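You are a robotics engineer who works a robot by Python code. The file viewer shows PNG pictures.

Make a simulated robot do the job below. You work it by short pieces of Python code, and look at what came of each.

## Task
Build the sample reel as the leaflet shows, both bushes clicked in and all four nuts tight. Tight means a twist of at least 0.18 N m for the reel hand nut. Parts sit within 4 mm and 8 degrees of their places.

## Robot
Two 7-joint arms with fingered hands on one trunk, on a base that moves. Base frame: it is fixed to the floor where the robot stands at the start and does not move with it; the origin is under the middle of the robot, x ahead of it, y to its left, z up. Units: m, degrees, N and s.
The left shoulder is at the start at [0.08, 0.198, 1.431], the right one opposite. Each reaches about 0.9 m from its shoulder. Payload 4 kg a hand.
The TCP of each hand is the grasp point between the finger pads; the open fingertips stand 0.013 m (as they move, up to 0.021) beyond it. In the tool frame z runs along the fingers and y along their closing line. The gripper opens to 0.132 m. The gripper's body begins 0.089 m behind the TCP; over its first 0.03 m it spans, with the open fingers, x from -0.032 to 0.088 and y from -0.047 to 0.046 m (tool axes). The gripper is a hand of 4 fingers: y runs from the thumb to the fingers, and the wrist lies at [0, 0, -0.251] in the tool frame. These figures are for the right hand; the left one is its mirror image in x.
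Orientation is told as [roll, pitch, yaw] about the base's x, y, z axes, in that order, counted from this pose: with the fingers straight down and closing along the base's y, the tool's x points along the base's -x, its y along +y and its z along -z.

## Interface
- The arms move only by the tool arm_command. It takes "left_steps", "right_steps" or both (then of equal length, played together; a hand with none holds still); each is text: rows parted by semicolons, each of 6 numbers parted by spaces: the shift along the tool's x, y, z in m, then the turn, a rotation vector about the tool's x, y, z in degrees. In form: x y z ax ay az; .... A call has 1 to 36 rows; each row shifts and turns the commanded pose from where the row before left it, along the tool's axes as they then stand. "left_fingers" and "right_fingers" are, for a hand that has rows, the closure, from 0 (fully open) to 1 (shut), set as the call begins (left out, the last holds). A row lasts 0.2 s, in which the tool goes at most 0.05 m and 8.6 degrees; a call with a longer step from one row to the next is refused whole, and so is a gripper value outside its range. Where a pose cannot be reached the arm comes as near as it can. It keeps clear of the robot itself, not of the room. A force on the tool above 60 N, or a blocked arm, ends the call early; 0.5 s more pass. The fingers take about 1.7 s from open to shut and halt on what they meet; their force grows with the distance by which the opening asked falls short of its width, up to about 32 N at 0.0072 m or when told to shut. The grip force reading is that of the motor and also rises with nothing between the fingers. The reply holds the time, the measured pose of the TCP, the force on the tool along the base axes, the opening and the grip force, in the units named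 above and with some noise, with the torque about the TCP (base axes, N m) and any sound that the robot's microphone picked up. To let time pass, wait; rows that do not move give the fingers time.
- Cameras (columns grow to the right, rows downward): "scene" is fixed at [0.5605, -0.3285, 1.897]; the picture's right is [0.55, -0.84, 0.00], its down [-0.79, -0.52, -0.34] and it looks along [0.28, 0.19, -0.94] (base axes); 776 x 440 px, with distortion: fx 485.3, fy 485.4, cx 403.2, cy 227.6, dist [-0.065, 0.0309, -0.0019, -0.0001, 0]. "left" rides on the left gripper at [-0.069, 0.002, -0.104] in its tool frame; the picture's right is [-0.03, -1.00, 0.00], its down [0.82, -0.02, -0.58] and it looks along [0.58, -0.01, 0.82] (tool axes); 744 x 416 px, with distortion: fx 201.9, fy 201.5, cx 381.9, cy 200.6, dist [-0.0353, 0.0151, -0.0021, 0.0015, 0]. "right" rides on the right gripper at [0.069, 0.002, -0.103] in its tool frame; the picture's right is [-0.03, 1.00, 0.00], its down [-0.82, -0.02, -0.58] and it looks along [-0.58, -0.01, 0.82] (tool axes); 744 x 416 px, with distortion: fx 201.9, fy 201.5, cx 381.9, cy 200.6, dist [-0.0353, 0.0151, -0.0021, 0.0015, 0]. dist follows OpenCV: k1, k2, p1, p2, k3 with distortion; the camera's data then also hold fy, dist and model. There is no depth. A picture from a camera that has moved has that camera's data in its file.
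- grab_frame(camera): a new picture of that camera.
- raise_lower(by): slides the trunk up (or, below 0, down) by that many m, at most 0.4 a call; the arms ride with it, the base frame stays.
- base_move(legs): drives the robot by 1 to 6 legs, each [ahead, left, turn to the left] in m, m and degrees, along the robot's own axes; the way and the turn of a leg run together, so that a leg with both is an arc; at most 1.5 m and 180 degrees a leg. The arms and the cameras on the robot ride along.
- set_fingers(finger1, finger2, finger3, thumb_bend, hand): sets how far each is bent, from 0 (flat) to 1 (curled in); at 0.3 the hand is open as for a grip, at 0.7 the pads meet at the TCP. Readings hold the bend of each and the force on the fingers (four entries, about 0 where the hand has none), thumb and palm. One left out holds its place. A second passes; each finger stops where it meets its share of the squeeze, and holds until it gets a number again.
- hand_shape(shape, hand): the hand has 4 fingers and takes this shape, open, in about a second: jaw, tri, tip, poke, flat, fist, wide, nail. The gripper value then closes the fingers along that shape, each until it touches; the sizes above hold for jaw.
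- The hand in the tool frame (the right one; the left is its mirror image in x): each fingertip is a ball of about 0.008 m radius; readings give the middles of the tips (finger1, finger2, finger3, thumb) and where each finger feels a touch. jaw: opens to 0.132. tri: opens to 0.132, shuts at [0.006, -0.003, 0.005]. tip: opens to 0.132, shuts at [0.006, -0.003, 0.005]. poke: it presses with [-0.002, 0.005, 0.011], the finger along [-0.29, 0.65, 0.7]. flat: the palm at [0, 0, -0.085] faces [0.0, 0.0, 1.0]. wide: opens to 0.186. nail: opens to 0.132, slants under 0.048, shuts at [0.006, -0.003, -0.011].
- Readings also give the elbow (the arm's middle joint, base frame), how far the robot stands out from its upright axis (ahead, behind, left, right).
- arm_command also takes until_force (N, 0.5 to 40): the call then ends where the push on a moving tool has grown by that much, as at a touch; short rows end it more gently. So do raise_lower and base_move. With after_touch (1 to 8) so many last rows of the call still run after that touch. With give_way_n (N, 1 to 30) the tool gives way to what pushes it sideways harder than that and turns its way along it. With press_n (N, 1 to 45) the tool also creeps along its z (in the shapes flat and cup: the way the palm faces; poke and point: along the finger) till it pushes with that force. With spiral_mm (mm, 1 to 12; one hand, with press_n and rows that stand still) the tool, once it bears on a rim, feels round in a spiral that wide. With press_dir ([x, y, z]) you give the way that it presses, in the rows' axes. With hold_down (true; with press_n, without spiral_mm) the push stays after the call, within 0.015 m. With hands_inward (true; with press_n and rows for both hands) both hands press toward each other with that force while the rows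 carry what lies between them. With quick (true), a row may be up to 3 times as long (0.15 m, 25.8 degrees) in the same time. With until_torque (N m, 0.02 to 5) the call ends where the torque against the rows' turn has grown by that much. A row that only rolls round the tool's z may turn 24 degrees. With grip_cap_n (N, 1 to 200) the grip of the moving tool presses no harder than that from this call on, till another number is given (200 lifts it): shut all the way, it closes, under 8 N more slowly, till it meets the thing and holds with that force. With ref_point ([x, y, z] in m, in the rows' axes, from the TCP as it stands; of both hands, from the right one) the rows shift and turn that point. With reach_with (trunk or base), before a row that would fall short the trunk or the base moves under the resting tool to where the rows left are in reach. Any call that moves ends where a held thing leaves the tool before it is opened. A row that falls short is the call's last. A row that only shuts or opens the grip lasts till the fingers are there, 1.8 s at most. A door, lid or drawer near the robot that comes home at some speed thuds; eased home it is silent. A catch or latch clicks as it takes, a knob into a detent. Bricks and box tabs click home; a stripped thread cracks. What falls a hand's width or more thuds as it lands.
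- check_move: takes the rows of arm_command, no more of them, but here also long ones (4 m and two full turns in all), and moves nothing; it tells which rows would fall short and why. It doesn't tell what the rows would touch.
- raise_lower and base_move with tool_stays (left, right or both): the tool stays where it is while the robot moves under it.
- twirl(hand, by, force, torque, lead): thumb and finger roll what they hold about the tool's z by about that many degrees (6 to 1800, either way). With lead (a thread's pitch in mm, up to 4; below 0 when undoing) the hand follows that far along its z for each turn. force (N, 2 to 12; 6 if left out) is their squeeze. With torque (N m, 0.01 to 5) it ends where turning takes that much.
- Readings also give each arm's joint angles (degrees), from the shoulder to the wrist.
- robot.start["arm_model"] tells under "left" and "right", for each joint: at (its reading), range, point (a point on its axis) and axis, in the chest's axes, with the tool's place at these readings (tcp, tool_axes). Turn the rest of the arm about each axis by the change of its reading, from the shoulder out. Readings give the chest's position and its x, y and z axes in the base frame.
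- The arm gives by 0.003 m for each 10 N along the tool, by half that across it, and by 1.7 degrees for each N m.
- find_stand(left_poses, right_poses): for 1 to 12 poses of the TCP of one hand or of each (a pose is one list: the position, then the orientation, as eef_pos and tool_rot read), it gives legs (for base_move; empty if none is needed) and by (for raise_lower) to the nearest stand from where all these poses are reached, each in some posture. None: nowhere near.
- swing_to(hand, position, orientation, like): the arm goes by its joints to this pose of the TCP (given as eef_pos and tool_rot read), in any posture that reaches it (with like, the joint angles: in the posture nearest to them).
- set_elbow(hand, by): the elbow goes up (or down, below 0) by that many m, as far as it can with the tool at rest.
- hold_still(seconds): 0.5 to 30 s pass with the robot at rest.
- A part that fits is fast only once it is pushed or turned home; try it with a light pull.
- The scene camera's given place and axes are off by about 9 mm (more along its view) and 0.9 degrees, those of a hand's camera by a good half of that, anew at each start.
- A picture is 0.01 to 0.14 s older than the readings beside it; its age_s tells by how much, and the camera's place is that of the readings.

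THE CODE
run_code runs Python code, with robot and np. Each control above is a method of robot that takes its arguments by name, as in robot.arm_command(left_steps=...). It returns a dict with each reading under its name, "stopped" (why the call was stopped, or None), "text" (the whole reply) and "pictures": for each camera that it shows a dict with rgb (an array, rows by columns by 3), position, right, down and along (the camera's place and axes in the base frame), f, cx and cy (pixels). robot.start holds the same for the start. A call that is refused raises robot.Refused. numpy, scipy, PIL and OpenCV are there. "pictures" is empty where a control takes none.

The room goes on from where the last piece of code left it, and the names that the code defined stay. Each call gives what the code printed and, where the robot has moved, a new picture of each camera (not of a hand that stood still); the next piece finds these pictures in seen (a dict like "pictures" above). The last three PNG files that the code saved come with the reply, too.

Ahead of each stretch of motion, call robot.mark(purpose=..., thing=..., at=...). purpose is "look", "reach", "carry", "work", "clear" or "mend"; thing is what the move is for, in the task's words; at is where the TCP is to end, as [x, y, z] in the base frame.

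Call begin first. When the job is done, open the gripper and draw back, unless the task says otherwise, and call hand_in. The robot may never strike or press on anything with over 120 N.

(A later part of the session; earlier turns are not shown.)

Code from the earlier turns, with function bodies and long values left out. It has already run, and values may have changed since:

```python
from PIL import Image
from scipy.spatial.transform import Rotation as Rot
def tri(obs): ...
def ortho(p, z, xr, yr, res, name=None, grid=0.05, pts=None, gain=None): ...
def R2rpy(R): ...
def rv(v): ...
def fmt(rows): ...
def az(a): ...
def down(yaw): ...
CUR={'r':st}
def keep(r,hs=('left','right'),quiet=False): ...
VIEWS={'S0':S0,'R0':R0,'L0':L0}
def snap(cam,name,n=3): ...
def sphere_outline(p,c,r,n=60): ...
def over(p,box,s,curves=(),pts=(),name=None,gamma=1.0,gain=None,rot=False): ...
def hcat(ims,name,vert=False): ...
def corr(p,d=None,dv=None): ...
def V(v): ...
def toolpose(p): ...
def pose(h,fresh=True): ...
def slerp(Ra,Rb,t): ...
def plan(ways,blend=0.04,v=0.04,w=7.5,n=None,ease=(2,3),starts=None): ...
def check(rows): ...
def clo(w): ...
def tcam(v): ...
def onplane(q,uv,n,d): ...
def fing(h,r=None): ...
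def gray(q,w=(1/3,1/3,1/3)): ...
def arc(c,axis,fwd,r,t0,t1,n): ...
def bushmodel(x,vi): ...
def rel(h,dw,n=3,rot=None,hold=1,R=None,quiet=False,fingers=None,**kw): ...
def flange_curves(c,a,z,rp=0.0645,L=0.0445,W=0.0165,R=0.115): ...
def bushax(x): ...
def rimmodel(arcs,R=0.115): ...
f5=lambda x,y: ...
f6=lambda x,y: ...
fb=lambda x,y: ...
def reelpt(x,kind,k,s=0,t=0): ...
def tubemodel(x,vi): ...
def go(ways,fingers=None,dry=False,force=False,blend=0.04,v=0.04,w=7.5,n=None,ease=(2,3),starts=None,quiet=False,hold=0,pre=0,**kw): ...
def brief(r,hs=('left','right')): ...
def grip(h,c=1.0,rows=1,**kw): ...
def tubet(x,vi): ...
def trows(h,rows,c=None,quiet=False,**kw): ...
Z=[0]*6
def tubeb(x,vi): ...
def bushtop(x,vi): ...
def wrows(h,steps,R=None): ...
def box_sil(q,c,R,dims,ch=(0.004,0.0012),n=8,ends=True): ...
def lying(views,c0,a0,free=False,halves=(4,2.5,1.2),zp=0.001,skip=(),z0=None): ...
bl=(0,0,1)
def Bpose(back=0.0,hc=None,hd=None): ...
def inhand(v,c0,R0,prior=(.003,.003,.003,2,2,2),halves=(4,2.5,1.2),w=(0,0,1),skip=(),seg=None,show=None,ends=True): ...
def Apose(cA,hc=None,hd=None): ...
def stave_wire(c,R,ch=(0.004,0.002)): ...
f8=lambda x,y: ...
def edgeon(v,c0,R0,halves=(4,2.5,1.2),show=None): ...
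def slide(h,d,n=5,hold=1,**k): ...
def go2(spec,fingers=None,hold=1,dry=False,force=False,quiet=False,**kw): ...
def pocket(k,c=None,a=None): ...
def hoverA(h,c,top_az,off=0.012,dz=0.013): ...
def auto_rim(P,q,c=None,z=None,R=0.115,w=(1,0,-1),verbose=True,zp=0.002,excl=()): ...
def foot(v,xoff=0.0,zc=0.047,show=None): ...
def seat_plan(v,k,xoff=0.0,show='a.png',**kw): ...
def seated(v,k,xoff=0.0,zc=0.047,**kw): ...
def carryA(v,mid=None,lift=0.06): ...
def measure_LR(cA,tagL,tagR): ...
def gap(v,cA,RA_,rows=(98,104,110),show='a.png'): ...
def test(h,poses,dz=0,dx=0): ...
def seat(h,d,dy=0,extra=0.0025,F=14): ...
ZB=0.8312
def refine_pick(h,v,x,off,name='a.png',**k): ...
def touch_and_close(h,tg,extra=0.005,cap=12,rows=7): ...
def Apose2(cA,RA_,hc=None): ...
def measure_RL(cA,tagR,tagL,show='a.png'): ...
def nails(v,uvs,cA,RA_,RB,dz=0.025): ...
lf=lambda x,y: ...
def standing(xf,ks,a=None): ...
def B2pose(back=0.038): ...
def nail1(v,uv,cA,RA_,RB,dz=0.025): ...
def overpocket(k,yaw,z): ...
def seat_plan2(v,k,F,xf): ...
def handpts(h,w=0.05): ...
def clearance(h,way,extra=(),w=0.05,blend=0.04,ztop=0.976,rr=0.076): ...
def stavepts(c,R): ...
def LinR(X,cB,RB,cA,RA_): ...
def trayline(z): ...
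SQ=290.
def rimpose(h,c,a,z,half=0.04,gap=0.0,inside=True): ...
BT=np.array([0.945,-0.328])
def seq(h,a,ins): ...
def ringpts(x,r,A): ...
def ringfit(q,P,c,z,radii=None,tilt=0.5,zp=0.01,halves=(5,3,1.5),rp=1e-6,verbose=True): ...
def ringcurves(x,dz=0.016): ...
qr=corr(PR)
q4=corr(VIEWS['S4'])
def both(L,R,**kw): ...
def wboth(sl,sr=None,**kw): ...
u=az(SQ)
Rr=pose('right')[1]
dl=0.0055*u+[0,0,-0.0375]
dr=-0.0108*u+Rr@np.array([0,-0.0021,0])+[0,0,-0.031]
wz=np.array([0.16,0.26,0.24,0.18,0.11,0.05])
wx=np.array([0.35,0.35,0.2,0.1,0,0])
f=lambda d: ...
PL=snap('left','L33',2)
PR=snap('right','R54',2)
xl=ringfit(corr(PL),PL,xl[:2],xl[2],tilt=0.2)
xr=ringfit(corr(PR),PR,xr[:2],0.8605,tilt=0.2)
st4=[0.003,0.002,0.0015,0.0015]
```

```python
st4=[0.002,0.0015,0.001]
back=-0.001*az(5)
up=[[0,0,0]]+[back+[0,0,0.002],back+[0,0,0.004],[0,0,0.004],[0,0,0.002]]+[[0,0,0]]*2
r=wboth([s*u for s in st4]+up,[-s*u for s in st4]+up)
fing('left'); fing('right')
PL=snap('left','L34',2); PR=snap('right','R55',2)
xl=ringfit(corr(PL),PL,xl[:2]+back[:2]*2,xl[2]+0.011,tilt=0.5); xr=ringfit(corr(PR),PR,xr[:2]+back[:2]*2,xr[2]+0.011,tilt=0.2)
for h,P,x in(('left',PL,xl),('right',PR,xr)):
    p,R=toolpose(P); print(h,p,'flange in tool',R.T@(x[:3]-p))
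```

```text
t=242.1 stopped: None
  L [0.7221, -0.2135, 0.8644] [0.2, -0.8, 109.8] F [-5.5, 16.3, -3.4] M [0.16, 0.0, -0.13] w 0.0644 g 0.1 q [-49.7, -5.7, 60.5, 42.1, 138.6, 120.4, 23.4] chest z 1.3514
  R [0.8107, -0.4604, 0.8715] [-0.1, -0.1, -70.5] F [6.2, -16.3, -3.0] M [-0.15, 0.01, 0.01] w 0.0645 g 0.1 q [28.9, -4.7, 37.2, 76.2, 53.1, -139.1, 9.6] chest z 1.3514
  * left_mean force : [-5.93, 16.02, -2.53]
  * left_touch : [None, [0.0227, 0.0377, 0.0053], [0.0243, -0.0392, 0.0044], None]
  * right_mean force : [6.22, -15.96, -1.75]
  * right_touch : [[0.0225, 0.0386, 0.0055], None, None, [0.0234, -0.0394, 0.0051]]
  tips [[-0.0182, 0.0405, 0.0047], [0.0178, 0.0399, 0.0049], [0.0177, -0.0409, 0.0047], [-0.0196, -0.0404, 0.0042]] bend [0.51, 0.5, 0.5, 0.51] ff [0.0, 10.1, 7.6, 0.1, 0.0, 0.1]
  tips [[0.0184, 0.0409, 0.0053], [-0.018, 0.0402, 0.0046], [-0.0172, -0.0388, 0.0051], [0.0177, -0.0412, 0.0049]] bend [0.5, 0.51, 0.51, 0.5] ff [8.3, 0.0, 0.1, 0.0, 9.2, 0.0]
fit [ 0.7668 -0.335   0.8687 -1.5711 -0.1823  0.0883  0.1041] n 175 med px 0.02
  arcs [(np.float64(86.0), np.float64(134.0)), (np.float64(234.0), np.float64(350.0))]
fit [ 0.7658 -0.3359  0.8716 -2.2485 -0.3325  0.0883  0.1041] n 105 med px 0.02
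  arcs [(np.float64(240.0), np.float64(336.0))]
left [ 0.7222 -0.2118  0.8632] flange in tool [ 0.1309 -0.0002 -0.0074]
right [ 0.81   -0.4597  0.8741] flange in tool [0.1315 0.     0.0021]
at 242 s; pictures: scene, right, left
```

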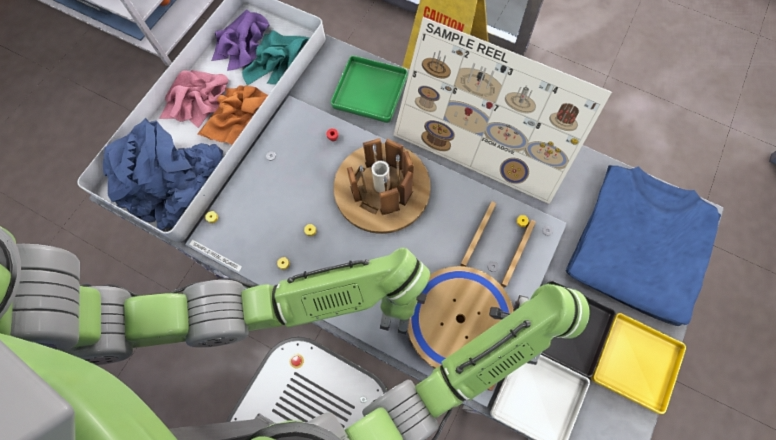

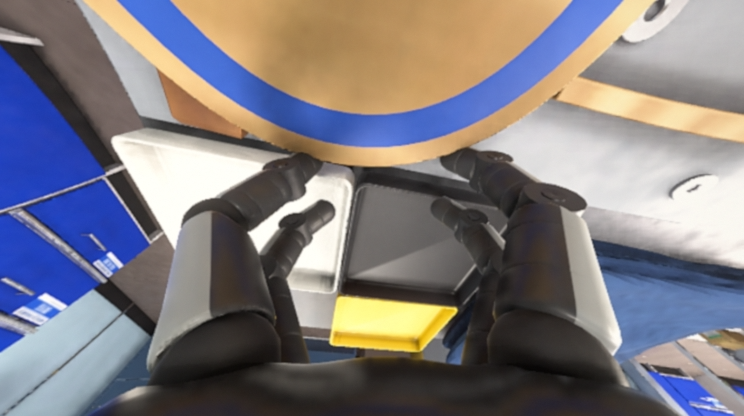

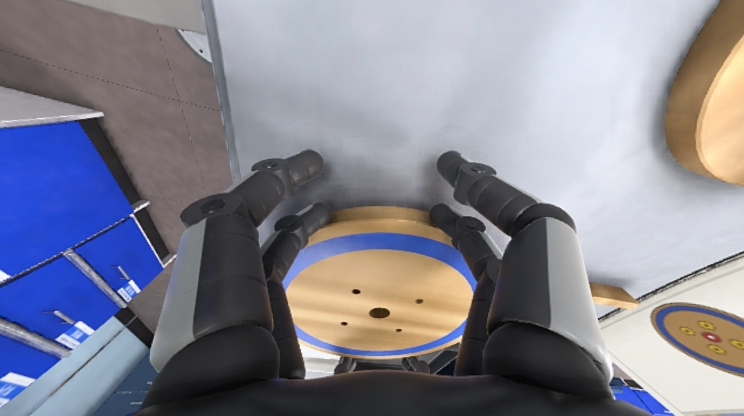

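```python
pl,Rl=pose('left'); pr,Rr=pose('right')
c=0.5*(xl[:2]+xr[:2]); D=np.r_[BT-c,0]
def wayof(p,R,dz0): return [(p+[0,0,dz0+0.021],R),(p+D+[0,0,dz0+0.021],R),(p+D+[0,0,dz0+0.008],R)]
wl=wayof(pl,Rl,0.006); wr=wayof(pr,Rr,0.0)
print(clearance('left',wl,w=0.064,blend=0.01,ztop=0.950))
rw=plan({'right':wr},blend=0.012,v=0.02)['right']; W=[Rr@w[:3] for w in rw]
Wl=[w+[0,0,0.002*(i<3)] for i,w in enumerate(W)]
L=wrows('left',Wl)+[Z]*3; R_=wrows('right',W)+[Z]*3
t=check({'left':L,'right':R_}); print(t,len(L)); print(np.cumsum(W,0).round(4)[:6])
if 'fall short' not in t:
    r=both(L,R_); fing('left'); fing('right')
    PL=snap('left','L35',2); PR=snap('right','R56',2)
    xl=ringfit(corr(PL),PL,BT,xl[2]+0.011,tilt=0.5); xr=ringfit(corr(PR),PR,BT,xr[2]+0.008,tilt=0.2)
```

```text
(np.float64(0.0206), np.float64(0.8509))
every row is in reach 16
[[ 0.     -0.      0.0066]
 [ 0.0033  0.0001  0.019 ]
 [ 0.0227  0.0009  0.021 ]
 [ 0.0426  0.0018  0.021 ]
 [ 0.0625  0.0026  0.021 ]
 [ 0.0824  0.0034  0.021 ]]
t=245.7 stopped: None
  L [0.9029, -0.2052, 0.8787] [0.2, -0.6, 109.6] F [-7.1, 15.6, -1.8] M [0.18, 0.02, -0.17] w 0.064 g 0.1 q [-36.7, 42.9, 26.0, 16.0, 147.5, 103.0, 19.3] chest z 1.3462
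  R [0.9882, -0.4531, 0.8792] [0.1, -0.4, -70.6] F [7.2, -15.3, -2.1] M [-0.16, 0.05, -0.23] w 0.0637 g 0.0 q [20.9, 39.1, 15.1, 40.0, 37.7, -114.8, 2.6] chest z 1.3462
  * left_mean force : [-6.6, 15.57, -1.92]
  * left_touch : [None, [0.0239, 0.0383, 0.0053], [0.0242, -0.0377, 0.0054], None]
  * right_mean force : [6.99, -15.27, -2.06]
  * right_touch : [[0.0231, 0.0392, 0.0051], None, None, [0.0221, -0.0378, 0.0046]]
  tips [[-0.0182, 0.0405, 0.0047], [0.0175, 0.0418, 0.0051], [0.0179, -0.0403, 0.0049], [-0.0196, -0.0404, 0.0042]] bend [0.51, 0.5, 0.51, 0.51] ff [0.0, 11.4, 7.4, 0.0, 0.1, 0.1]
  tips [[0.0184, 0.0409, 0.0053], [-0.018, 0.0402, 0.0046], [-0.0172, -0.0388, 0.0051], [0.0184, -0.0397, 0.0056]] bend [0.5, 0.51, 0.51, 0.51] ff [11.9, 0.0, 0.1, 0.0, 6.7, 0.0]
fit [ 0.9457 -0.3303  0.8797  0.5245  0.1396  0.0883  0.1041] n 183 med px 0.10
  arcs [(np.float64(86.0), np.float64(134.0)), (np.float64(230.0), np.float64(354.0))]
fit [ 0.9461 -0.3299  0.8811 -0.0836 -0.0604  0.0883  0.1041] n 105 med px 0.10
  arcs [(np.float64(240.0), np.float64(336.0))]
at 246 s; pictures: scene, right, left
```

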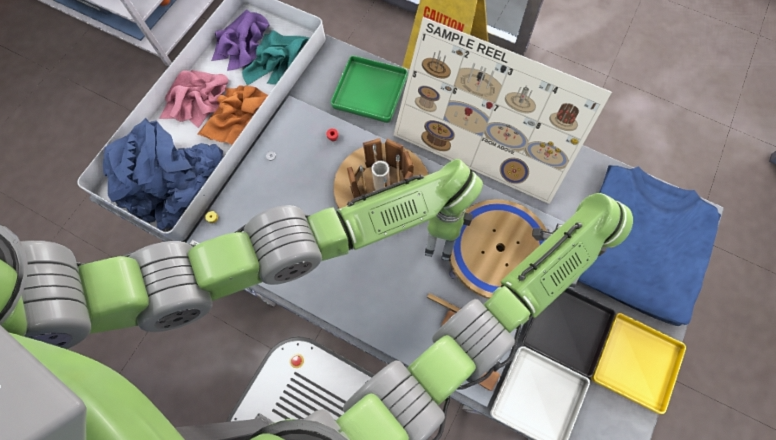

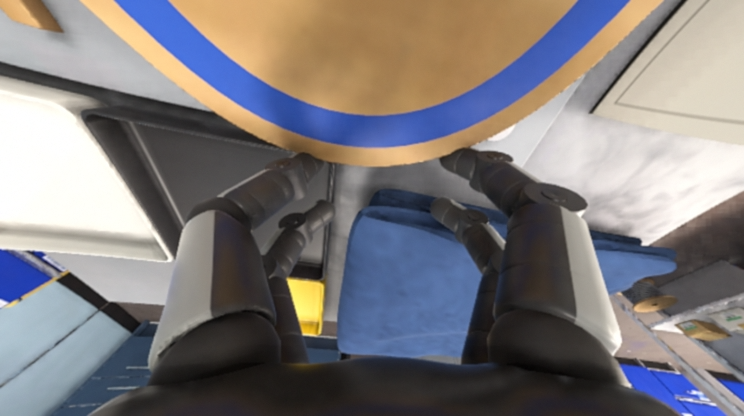

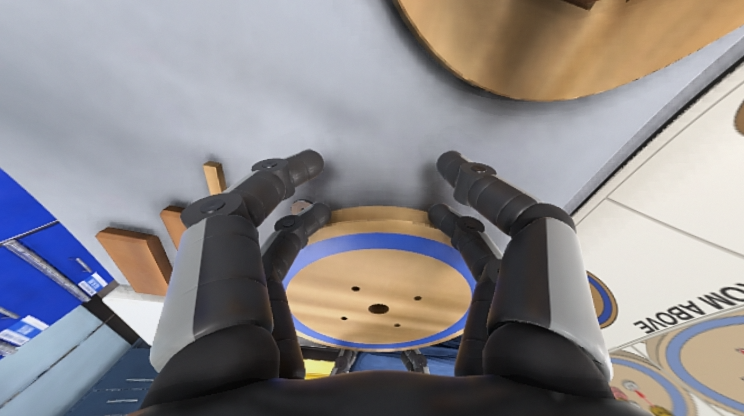

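```python
r=wboth([[0,0,-0.003]]*5,until_force=3)
PL=snap('left','L36',2); xl=ringfit(corr(PL),PL,xl[:2],xl[2]-0.009,tilt=0.5)
r=keep(robot.hold_still(0.5))
```

```text
t=247.5 stopped: stopped in row 5 (right hand): the force on the tool changed by as much as was asked; the commanded pose now lies on the row's line, as far along as the tool got
  L [0.9016, -0.2045, 0.8661] [0.2, -1.1, 109.6] F [-3.4, 6.5, 1.1] M [0.05, -0.04, -0.05] w 0.062 g 0.0 q [-36.6, 44.4, 22.4, 16.0, 148.4, 100.6, 20.3] chest z 1.3456
  R [0.991, -0.4549, 0.8675] [0.3, -0.6, -70.6] F [3.1, -6.3, -0.1] M [-0.02, -0.05, -0.07] w 0.0599 g 0.0 q [21.0, 40.6, 12.9, 38.6, 35.8, -111.3, 0.6] chest z 1.3456
  * left_touch : [None, [0.0239, 0.034, 0.0055], [0.0237, -0.0353, 0.0045], None]
  * right_touch : [[0.0237, 0.0344, 0.0043], None, None, [0.0253, -0.0363, 0.0047]]
  * stopped in row 5 (right hand) : the force on the tool changed by as much as was asked; the commanded pose now lies on the row's line, as far along as the tool got
fit [ 0.9461 -0.3283  0.8672  0.0291 -0.1203  0.0883  0.1041] n 173 med px 0.03
  arcs [(np.float64(88.0), np.float64(132.0)), (np.float64(232.0), np.float64(350.0))]
Traceback (most recent call last):
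  File "code121", line 3, in <module>
    r=keep(robot.hold_still(0.5))
           ~~~~~~~~~~~~~~~~^^^^^
TypeError: Robot.__getattr__.<locals>.call() takes 0 positional arguments but 1 was given
at 247 s; pictures: scene, right, left
```

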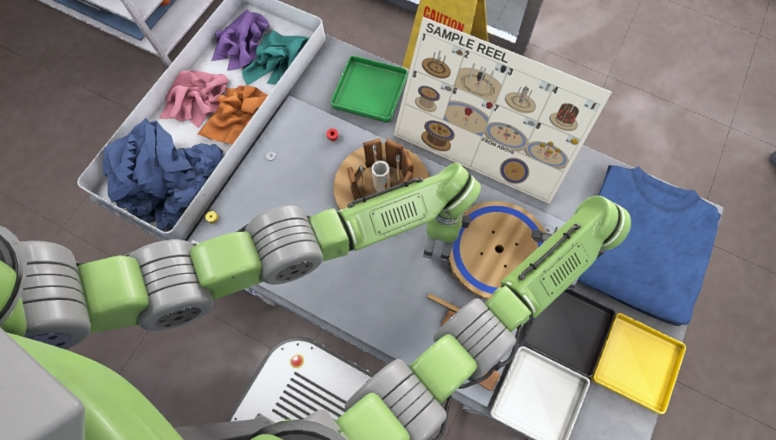

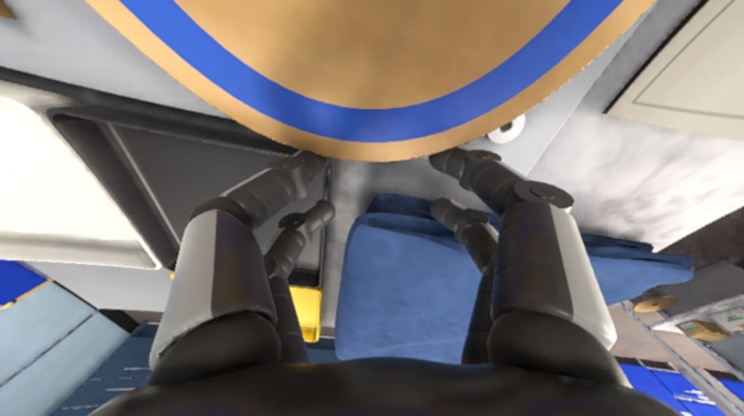

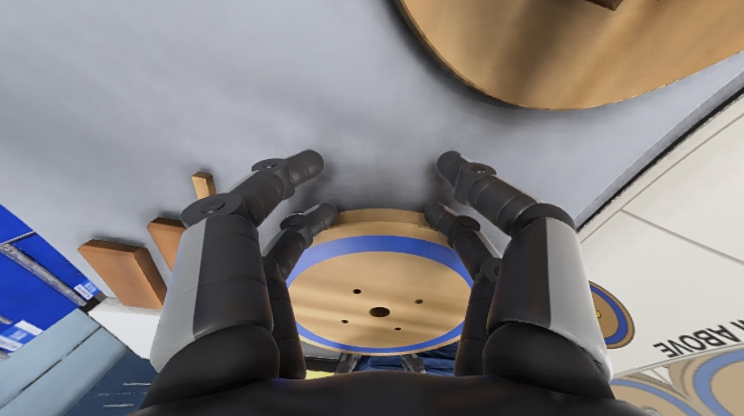

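```python
ortho(V('L35'),ZB+0.012-0.002,(0.6,0.92),(-0.5,-0.18),0.0005,name='a.png',grid=0.05)
S=snap('scene','S6',3); ortho(corr(S),ZB+0.012,(0.6,0.92),(-0.5,-0.18),0.0005,name='b.png',grid=0.05)
hcat([Image.open('a.png'),Image.open('b.png')],'a.png')
over(V('L35'),(80,140,340,310),5,name='b.png')
```

```text
at 247 s; pictures: a.png, b.png
```

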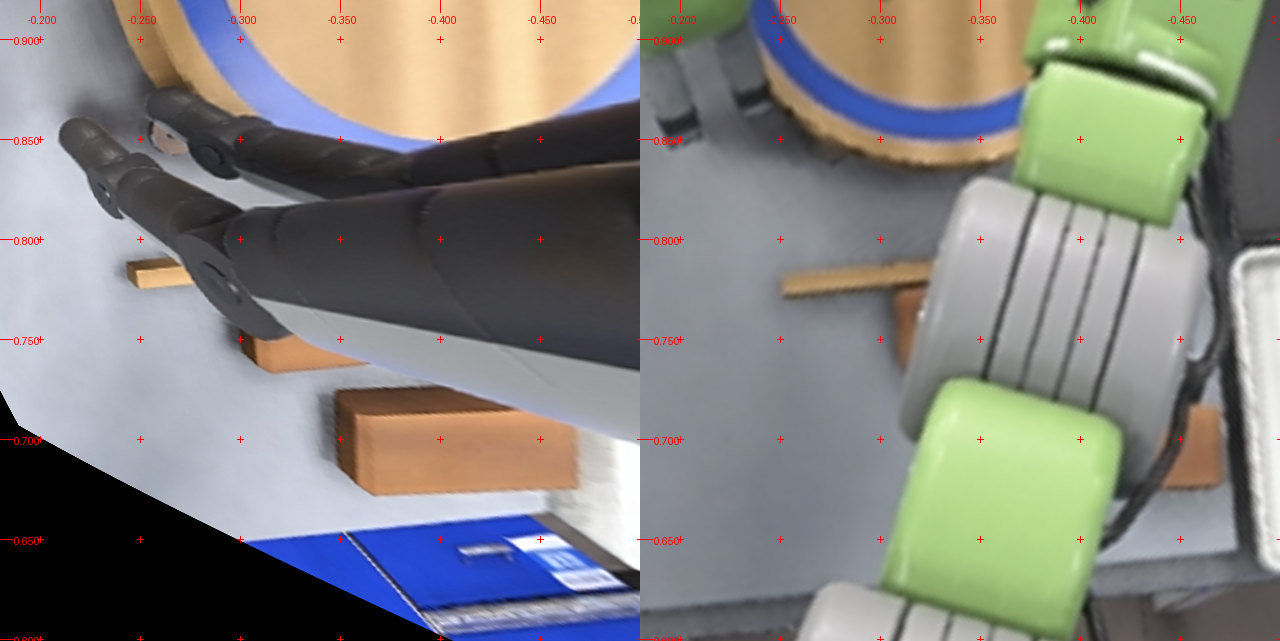

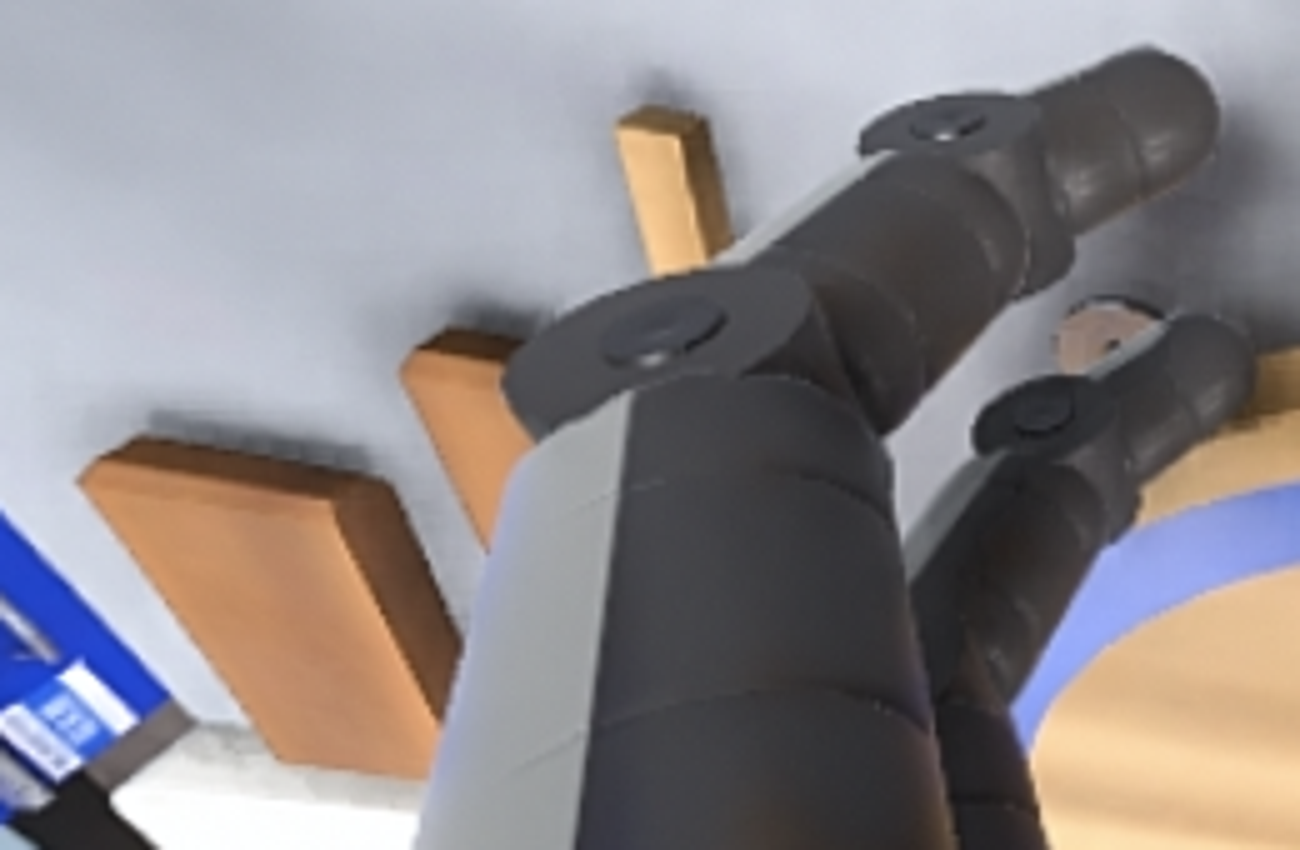

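```python
x7,m=lying([(V('L35'),gray(VIEWS['L35'],bl))],[0.695,-0.414],92,halves=(5,3,1.5),zp=0.002,z0=ZB+0.004,skip=[('end',-1,1),('end',-1,-1)])
over(V('L35'),(80,200,220,310),8,stave_wire(x7[:3],rv([0,0,x7[3]])),name='a.png')
pl,Rl=pose('left'); pr,Rr=pose('right'); pb,Rb=B2pose()
ph,Rh=hoverA('right',x7,x7[3],off=0.012,dz=0.03)
wl=[(pl-0.009*u,Rl),(pl-0.012*u+[0,0,0.03],Rl),(np.array([0.80,-0.14,0.99]),down(135)),(pb,Rb)]
wr=[(pr+0.008*u,Rr),(pr+0.008*u+[0,0,0.04],Rr),(ph+[0.05,0,0.03],Rh),(ph,Rh)]
print(clearance('left',wl,w=0.1,blend=0.005,ztop=0.95),ph,R2rpy(Rh))
rows=go2({'left':dict(way=wl,blend=0.005,ease=(3,3)),'right':dict(way=wr,blend=0.005,ease=(3,3))},dry=True)
print(np.cumsum([Rl@w[:3] for w in rows['left'][:4]],0).round(4))
```

```text
fit [ 0.6942 -0.4163  0.8354 91.9713  0.109   0.04    0.012 ] n 43 med px 0.07
(np.float64(0.0071), np.float64(0.8504)) [ 0.6946 -0.4283  0.8742] [  0.       0.     -88.0287]
rows 13 left hand would fall short: row 12 (row 12: joint 3, 6 at its end (1 is at the shoulder); short by 0.005 m and 1.0 degrees; the last pose is in reach with the trunk moved by 0.05 m; with reach_with the robot looks for a place from which the rows are in reach)
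[[-0.003   0.0082  0.0021]
 [-0.0038  0.0104  0.0209]
 [-0.0172  0.0183  0.043 ]
 [-0.0416  0.0332  0.068 ]]
at 247 s; pictures: scene, a.png
```

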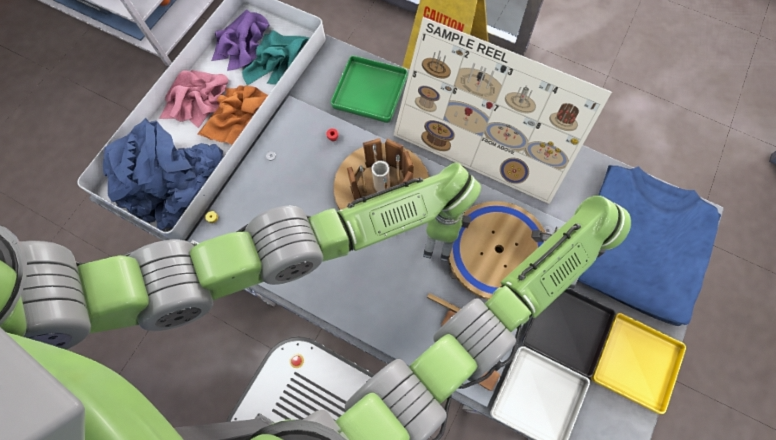

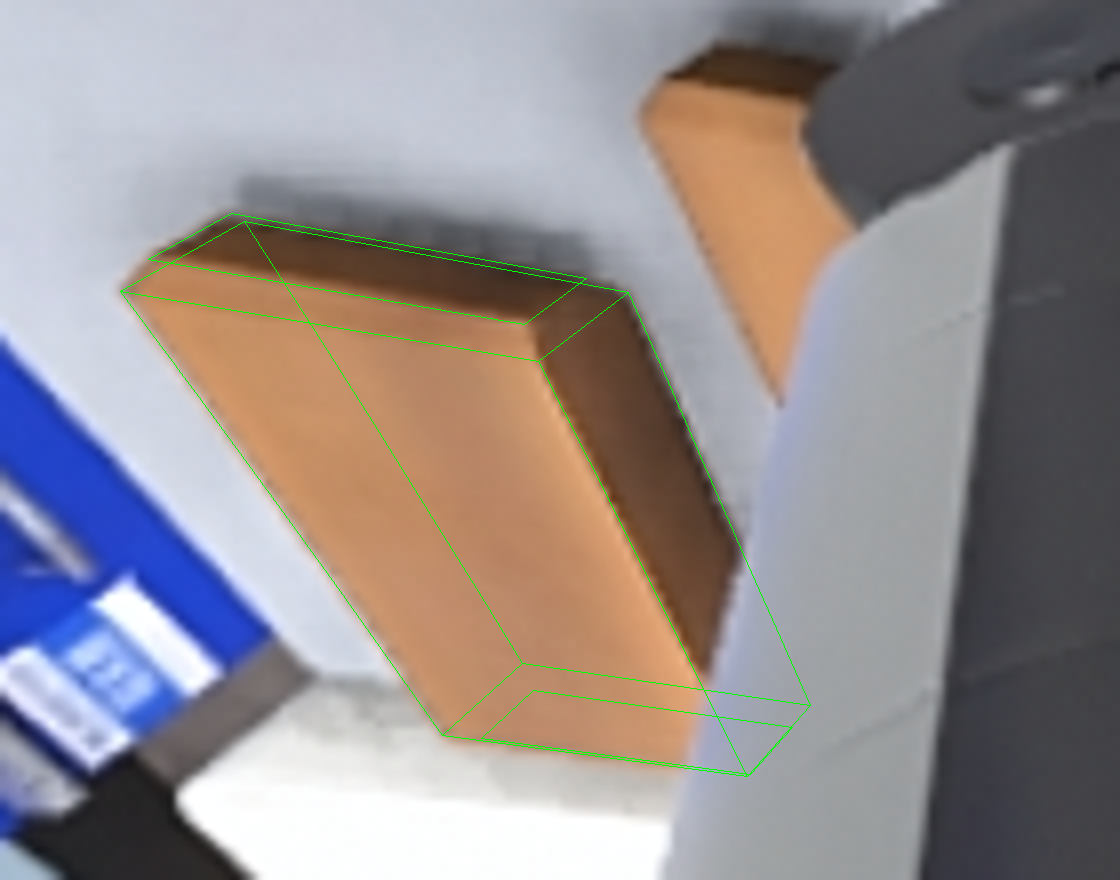

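```python
H2=np.array([0.802,0,0.945]); pb,Rb=B2pose()
wl=[(pl-0.008*u,Rl),(pl-0.008*u+[0,0,0.03],Rl),(np.array([0.80,-0.14,0.99]),down(135)),(pb,Rb)]
robot.mark(purpose='clear',thing='top flange',at=list(map(float,pr+[0,0,0.04])))
r=wboth([-0.004*u,-0.004*u,[0,0,0.008],[0,0,0.02]],[0.004*u,0.004*u,[0,0,0.008],[0,0,0.02]])
robot.mark(purpose='reach',thing='stave',at=list(map(float,ph-[0,0,0.028])))
r=go2({'left':dict(way=wl[2:]),'right':dict(way=wr[2:])},fingers={'left':clo(0.114),'right':clo(0.048)})
PR=snap('right','R57',3); S=snap('scene','S7',3); q=corr(PR)
x7,m=lying([(q,gray(PR,bl))],x7[:2],x7[3],halves=(5,3,1.2),zp=0.002)
ortho(q,ZB+0.012+0.0015,(0.62,0.86),(-0.5,-0.24),0.0003,name='a.png',grid=0.02,pts=stave_wire(x7[:3],rv([0,0,x7[3]])))
```

```text
t=248.8 stopped: None
  L [0.8981, -0.1972, 0.8945] [0.2, -0.7, 109.7] F [-0.2, -0.6, 0.9] M [-0.03, -0.01, -0.01] w 0.0636 g 0.0 q [-36.2, 37.8, 31.3, 20.9, 144.0, 110.1, 15.4] chest z 1.3429
  R [0.9928, -0.4599, 0.8938] [0.2, -0.4, -70.3] F [0.3, 0.1, 0.1] M [-0.02, -0.02, 0.01] w 0.0637 g 0.0 q [21.5, 40.1, 16.8, 39.0, 39.1, -117.3, 3.0] chest z 1.3429
t=251.5 stopped: None
  L [0.7838, 0.0081, 1.0319] [0.1, 0.1, 160.1] F [-0.5, -0.1, -0.6] M [0.01, 0.0, 0.03] w 0.1148 g 0.0 q [-18.6, -23.4, 96.3, 44.9, 107.2, 162.6, 10.8] chest z 1.3424
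  R [0.6948, -0.4266, 0.8737] [-0.1, -0.1, -88.0] F [-0.5, -0.2, -0.1] M [0.01, -0.02, 0.04] w 0.0468 g 0.1 q [32.7, -34.2, 52.2, 92.1, 55.8, -142.5, 26.0] chest z 1.3424
    left rows 12 at [0.7841 0.008  1.0299] miss mm [-1.   1.8 -0.6] deg [-0.09  0.18  0.06]
    right rows 12 at [ 0.6937 -0.4285  0.8742] miss mm [-0.9 -0.1  0. ] deg [-0.01  0.1   0.14]
fit [ 0.6942 -0.4168  0.8368 92.2024  0.109   0.04    0.012 ] n 47 med px 0.17
at 252 s; pictures: scene, right, left, a.png
```

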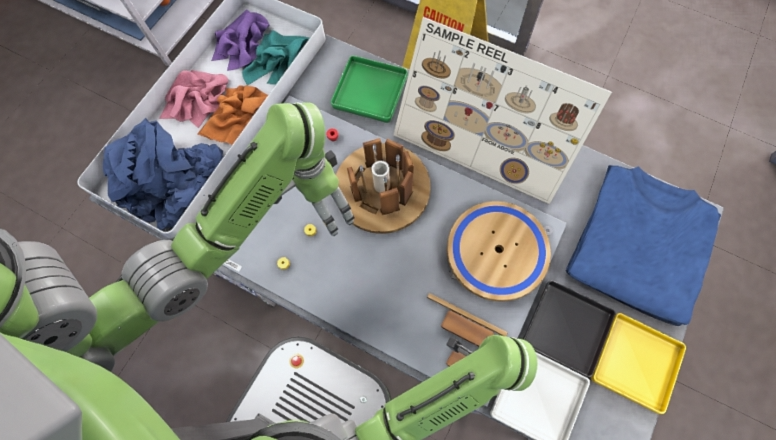

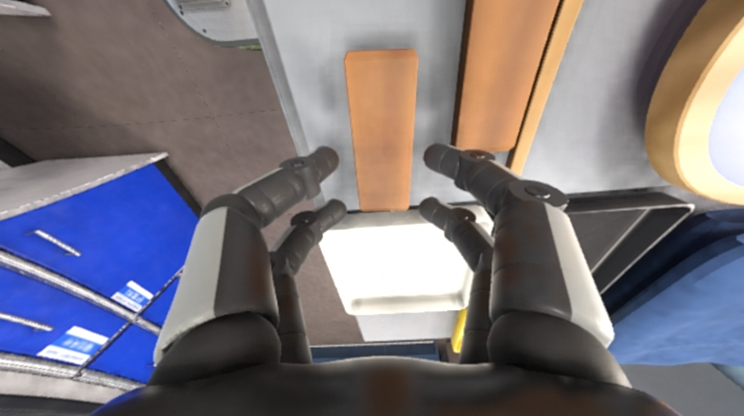

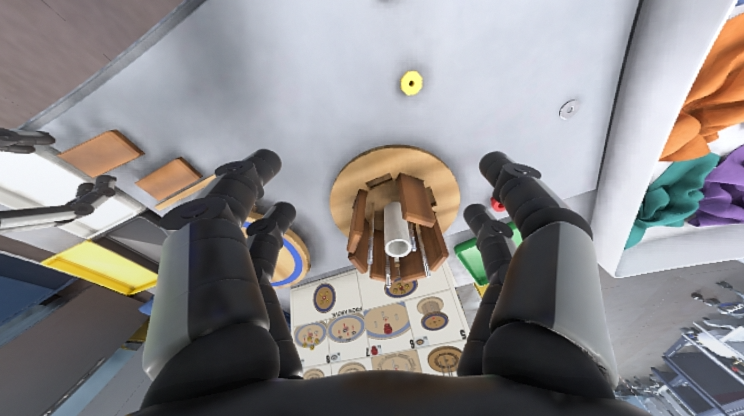

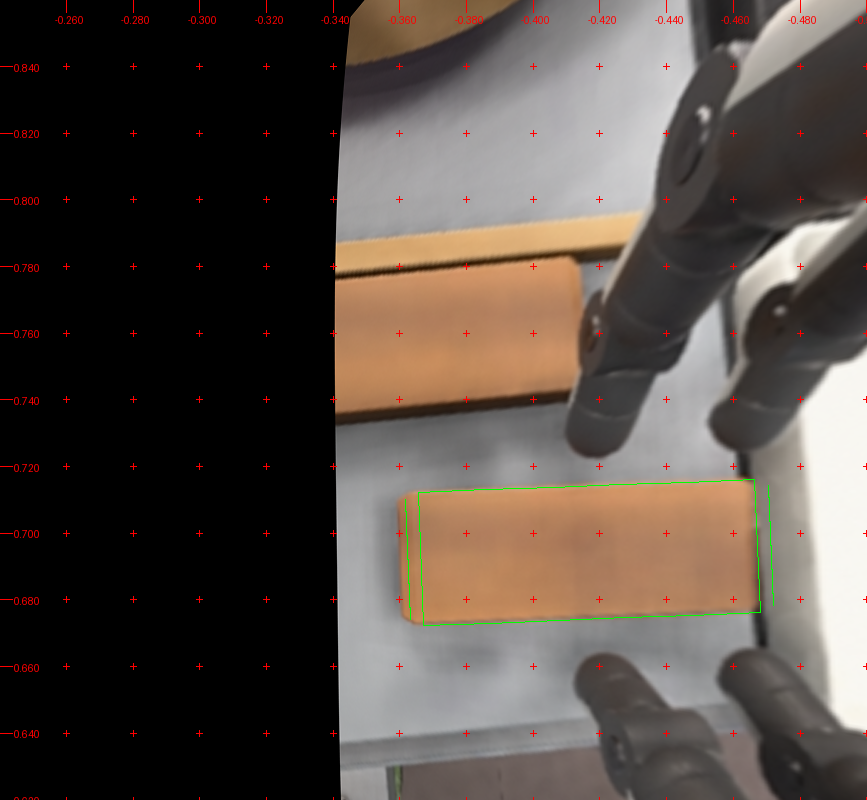

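```python
def touch_and_close2(h,tg,extra=0.005,cap=12,rows=7):
    p0,R=pose(h); d=tg[0]-p0; tot=-d[2]+extra; slow=min(tot,0.012); nf=int(np.ceil((tot-slow)/0.005))
    dz=[(tot-slow)/nf]*nf+[slow/4]*4 if nf else [slow/4]*4
    rw=wrows(h,[[d[0]/2*(i<2),d[1]/2*(i<2),-z] for i,z in enumerate(dz)],R); dyaw=np.degrees(Rot.from_matrix(R.T@tg[1]).as_rotvec())
    for k in (0,1): rw[k][3:]=dyaw/2
    r=trows(h,rw,until_force=2.5); print('moved',pose(h)[0]-p0,'asked',d)
    return trows(h,[Z]*rows,c=1.0,grip_cap_n=cap)
tg=refine_pick('right','R57',x7,0.010,name=None)
r=touch_and_close2('right',tg)
snap('right','R58',2)
cA,RA_=inhand('R58',[0.010,0,0.008],np.eye(3),prior=(.003,.003,.002,.3,.5,2),show=((280,20,490,250),4,'a.png'))
```

```text
fit [ 0.6942 -0.4168  0.8368 92.2105  0.109   0.04    0.012 ] n 47 med px 0.16
pick shift [ 0.0009  0.0017 -0.0279]
t=253.9 stopped: stopped in row 9 (right hand): the force on the tool changed by as much as was asked; the commanded pose now lies on the row's line, as far along as the tool got
  R [0.6975, -0.4273, 0.8469] [-0.1, 0.0, -87.9] F [0.7, 0.2, 0.7] M [-0.01, 0.01, -0.03] w 0.0467 g 0.1 q [32.4, -31.9, 46.7, 91.8, 50.9, -135.6, 21.3] chest z 1.3424
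  * stopped in row 9 (right hand) : the force on the tool changed by as much as was asked; the commanded pose now lies on the row's line, as far along as the tool got
moved [ 0.0036  0.0007 -0.026 ] asked [ 0.0009  0.0017 -0.0279]
t=255.8 stopped: None
  R [0.6973, -0.4273, 0.8468] [-0.1, -0.1, -88.0] F [-0.2, -0.1, -0.7] M [-0.03, -0.03, -0.02] w 0.0333 g 12.4 q [32.3, -31.9, 46.6, 91.8, 50.8, -135.6, 21.3] chest z 1.3424
  * right_mean force : [-0.07, -0.1, 0.35]
  * right_touch : [[0.0173, 0.0209, 0.0054], [-0.0182, 0.0193, 0.0045], [-0.018, -0.0195, 0.0048], [0.0177, -0.0191, 0.005]]
  tips [[0.0176, 0.0256, 0.0047], [-0.0186, 0.0261, 0.0049], [-0.0175, -0.0252, 0.005], [0.0175, -0.0242, 0.0053]] bend [0.59, 0.59, 0.6, 0.6] ff [11.3, 11.1, 10.7, 0.0, 11.7, 0.0]
fit [ 0.0091  0.0012  0.0094 -0.0731  2.4383  0.5515] n 50 med px 0.28
at 256 s; pictures: scene, right, a.png
```

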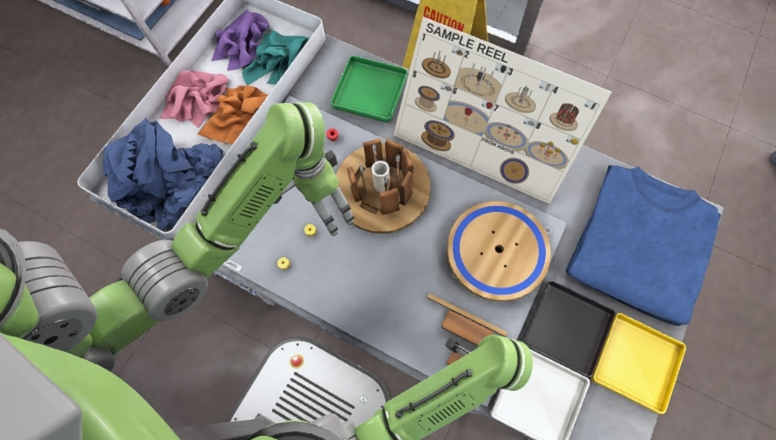

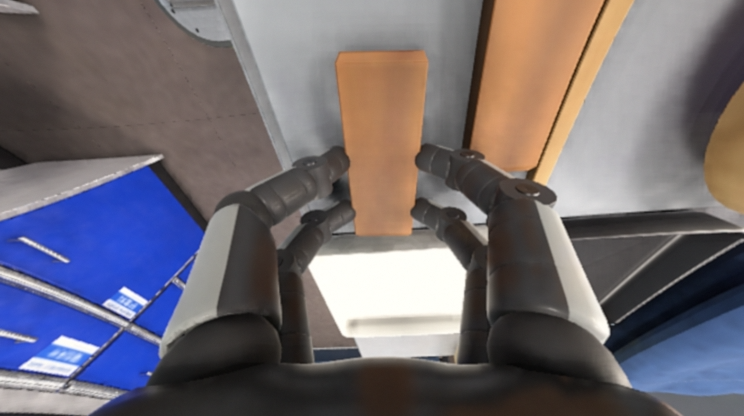

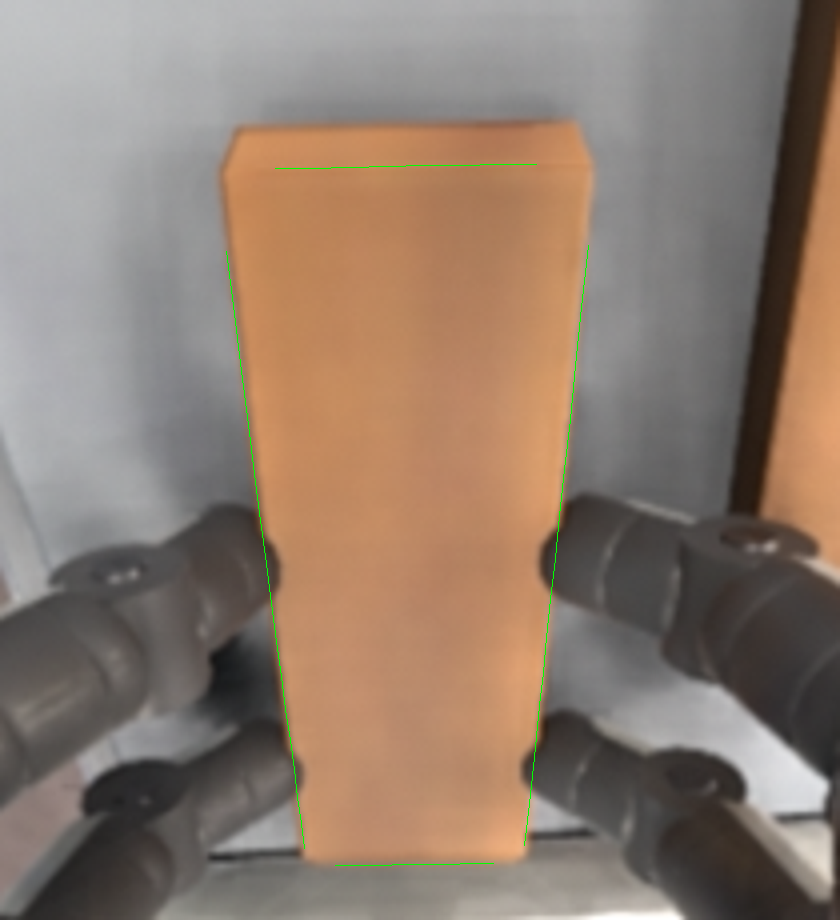

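```python
cA,RA_=inhand('R58',[0.0135,0.001,0.008],np.eye(3),prior=(.003,.003,.001,.3,.3,2),halves=(2.5,1.2),show=((280,20,490,250),4,'b.png'))
assert abs(cA[0]-0.0135)<0.002
pa,Ra=Apose2(cA,RA_,H2+[0,0,0.0]); p0,R0=pose('right')
way=[(p0+[0,0.005,0.06],R0),(np.array([0.76,-0.19,0.94]),slerp(R0,Ra,0.8)),(pa,Ra)]
print(clearance('right',way,[stavepts(cA,RA_)]),test('right',way))
robot.mark(purpose='carry',thing='stave',at=list(map(float,pa)))
r=keep(robot.set_fingers(hand='left',finger2=0.62,finger3=0.62),hs=('left',),quiet=True)
r=go2({'right':dict(way=way)})
cA,RA_,c0,cB,RB=measure_RL(cA,'R59','L37')
tips=np.array(CUR['r']['left_fingertips']); qt=tcam('R59'); T=LinR(tips,cB,RB,cA,RA_)
over(qt,(300,-30,450,100),6.4,[sphere_outline(qt,t,0.008) for t in T[1:]],name='c.png')
```

```text
fit [ 0.0132  0.0008  0.0089 -0.0726 -1.1598  0.627 ] n 54 med px 0.25
(np.float64(0.0202), np.float64(0.8357)) every row is in reach
t=261.3 stopped: None
  R [0.7995, -0.0095, 0.9304] [73.7, 89.3, -36.6] F [0.5, 0.2, -1.3] M [0.0, -0.03, 0.0] w 0.0333 g 11.9 q [-4.9, -28.3, 40.2, 64.7, 117.2, -71.7, 3.7] chest z 1.3437
  * right_touch : [[0.0175, 0.0215, 0.0048], [-0.0179, 0.02, 0.0045], [-0.018, -0.0198, 0.0055], [0.0185, -0.0184, 0.0052]]
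    right rows 19 at [ 0.7977 -0.0106  0.9314] miss mm [-0.7 -2.5 -0.4] deg [-0.4  -0.03 -0.19]
fit [ 0.0131  0.001   0.0095 -0.059  -0.9169  0.5886] n 53 med px 0.14
fit [0.0201 0.0034 0.0852] n 32 med px 0.09
by readings [0.0207 0.0034 0.0853] by B camera [0.0201 0.0034 0.0852] angles [-0.36 -1.14  0.28]
at 261 s; pictures: scene, right, b.png, a.png, c.png
```

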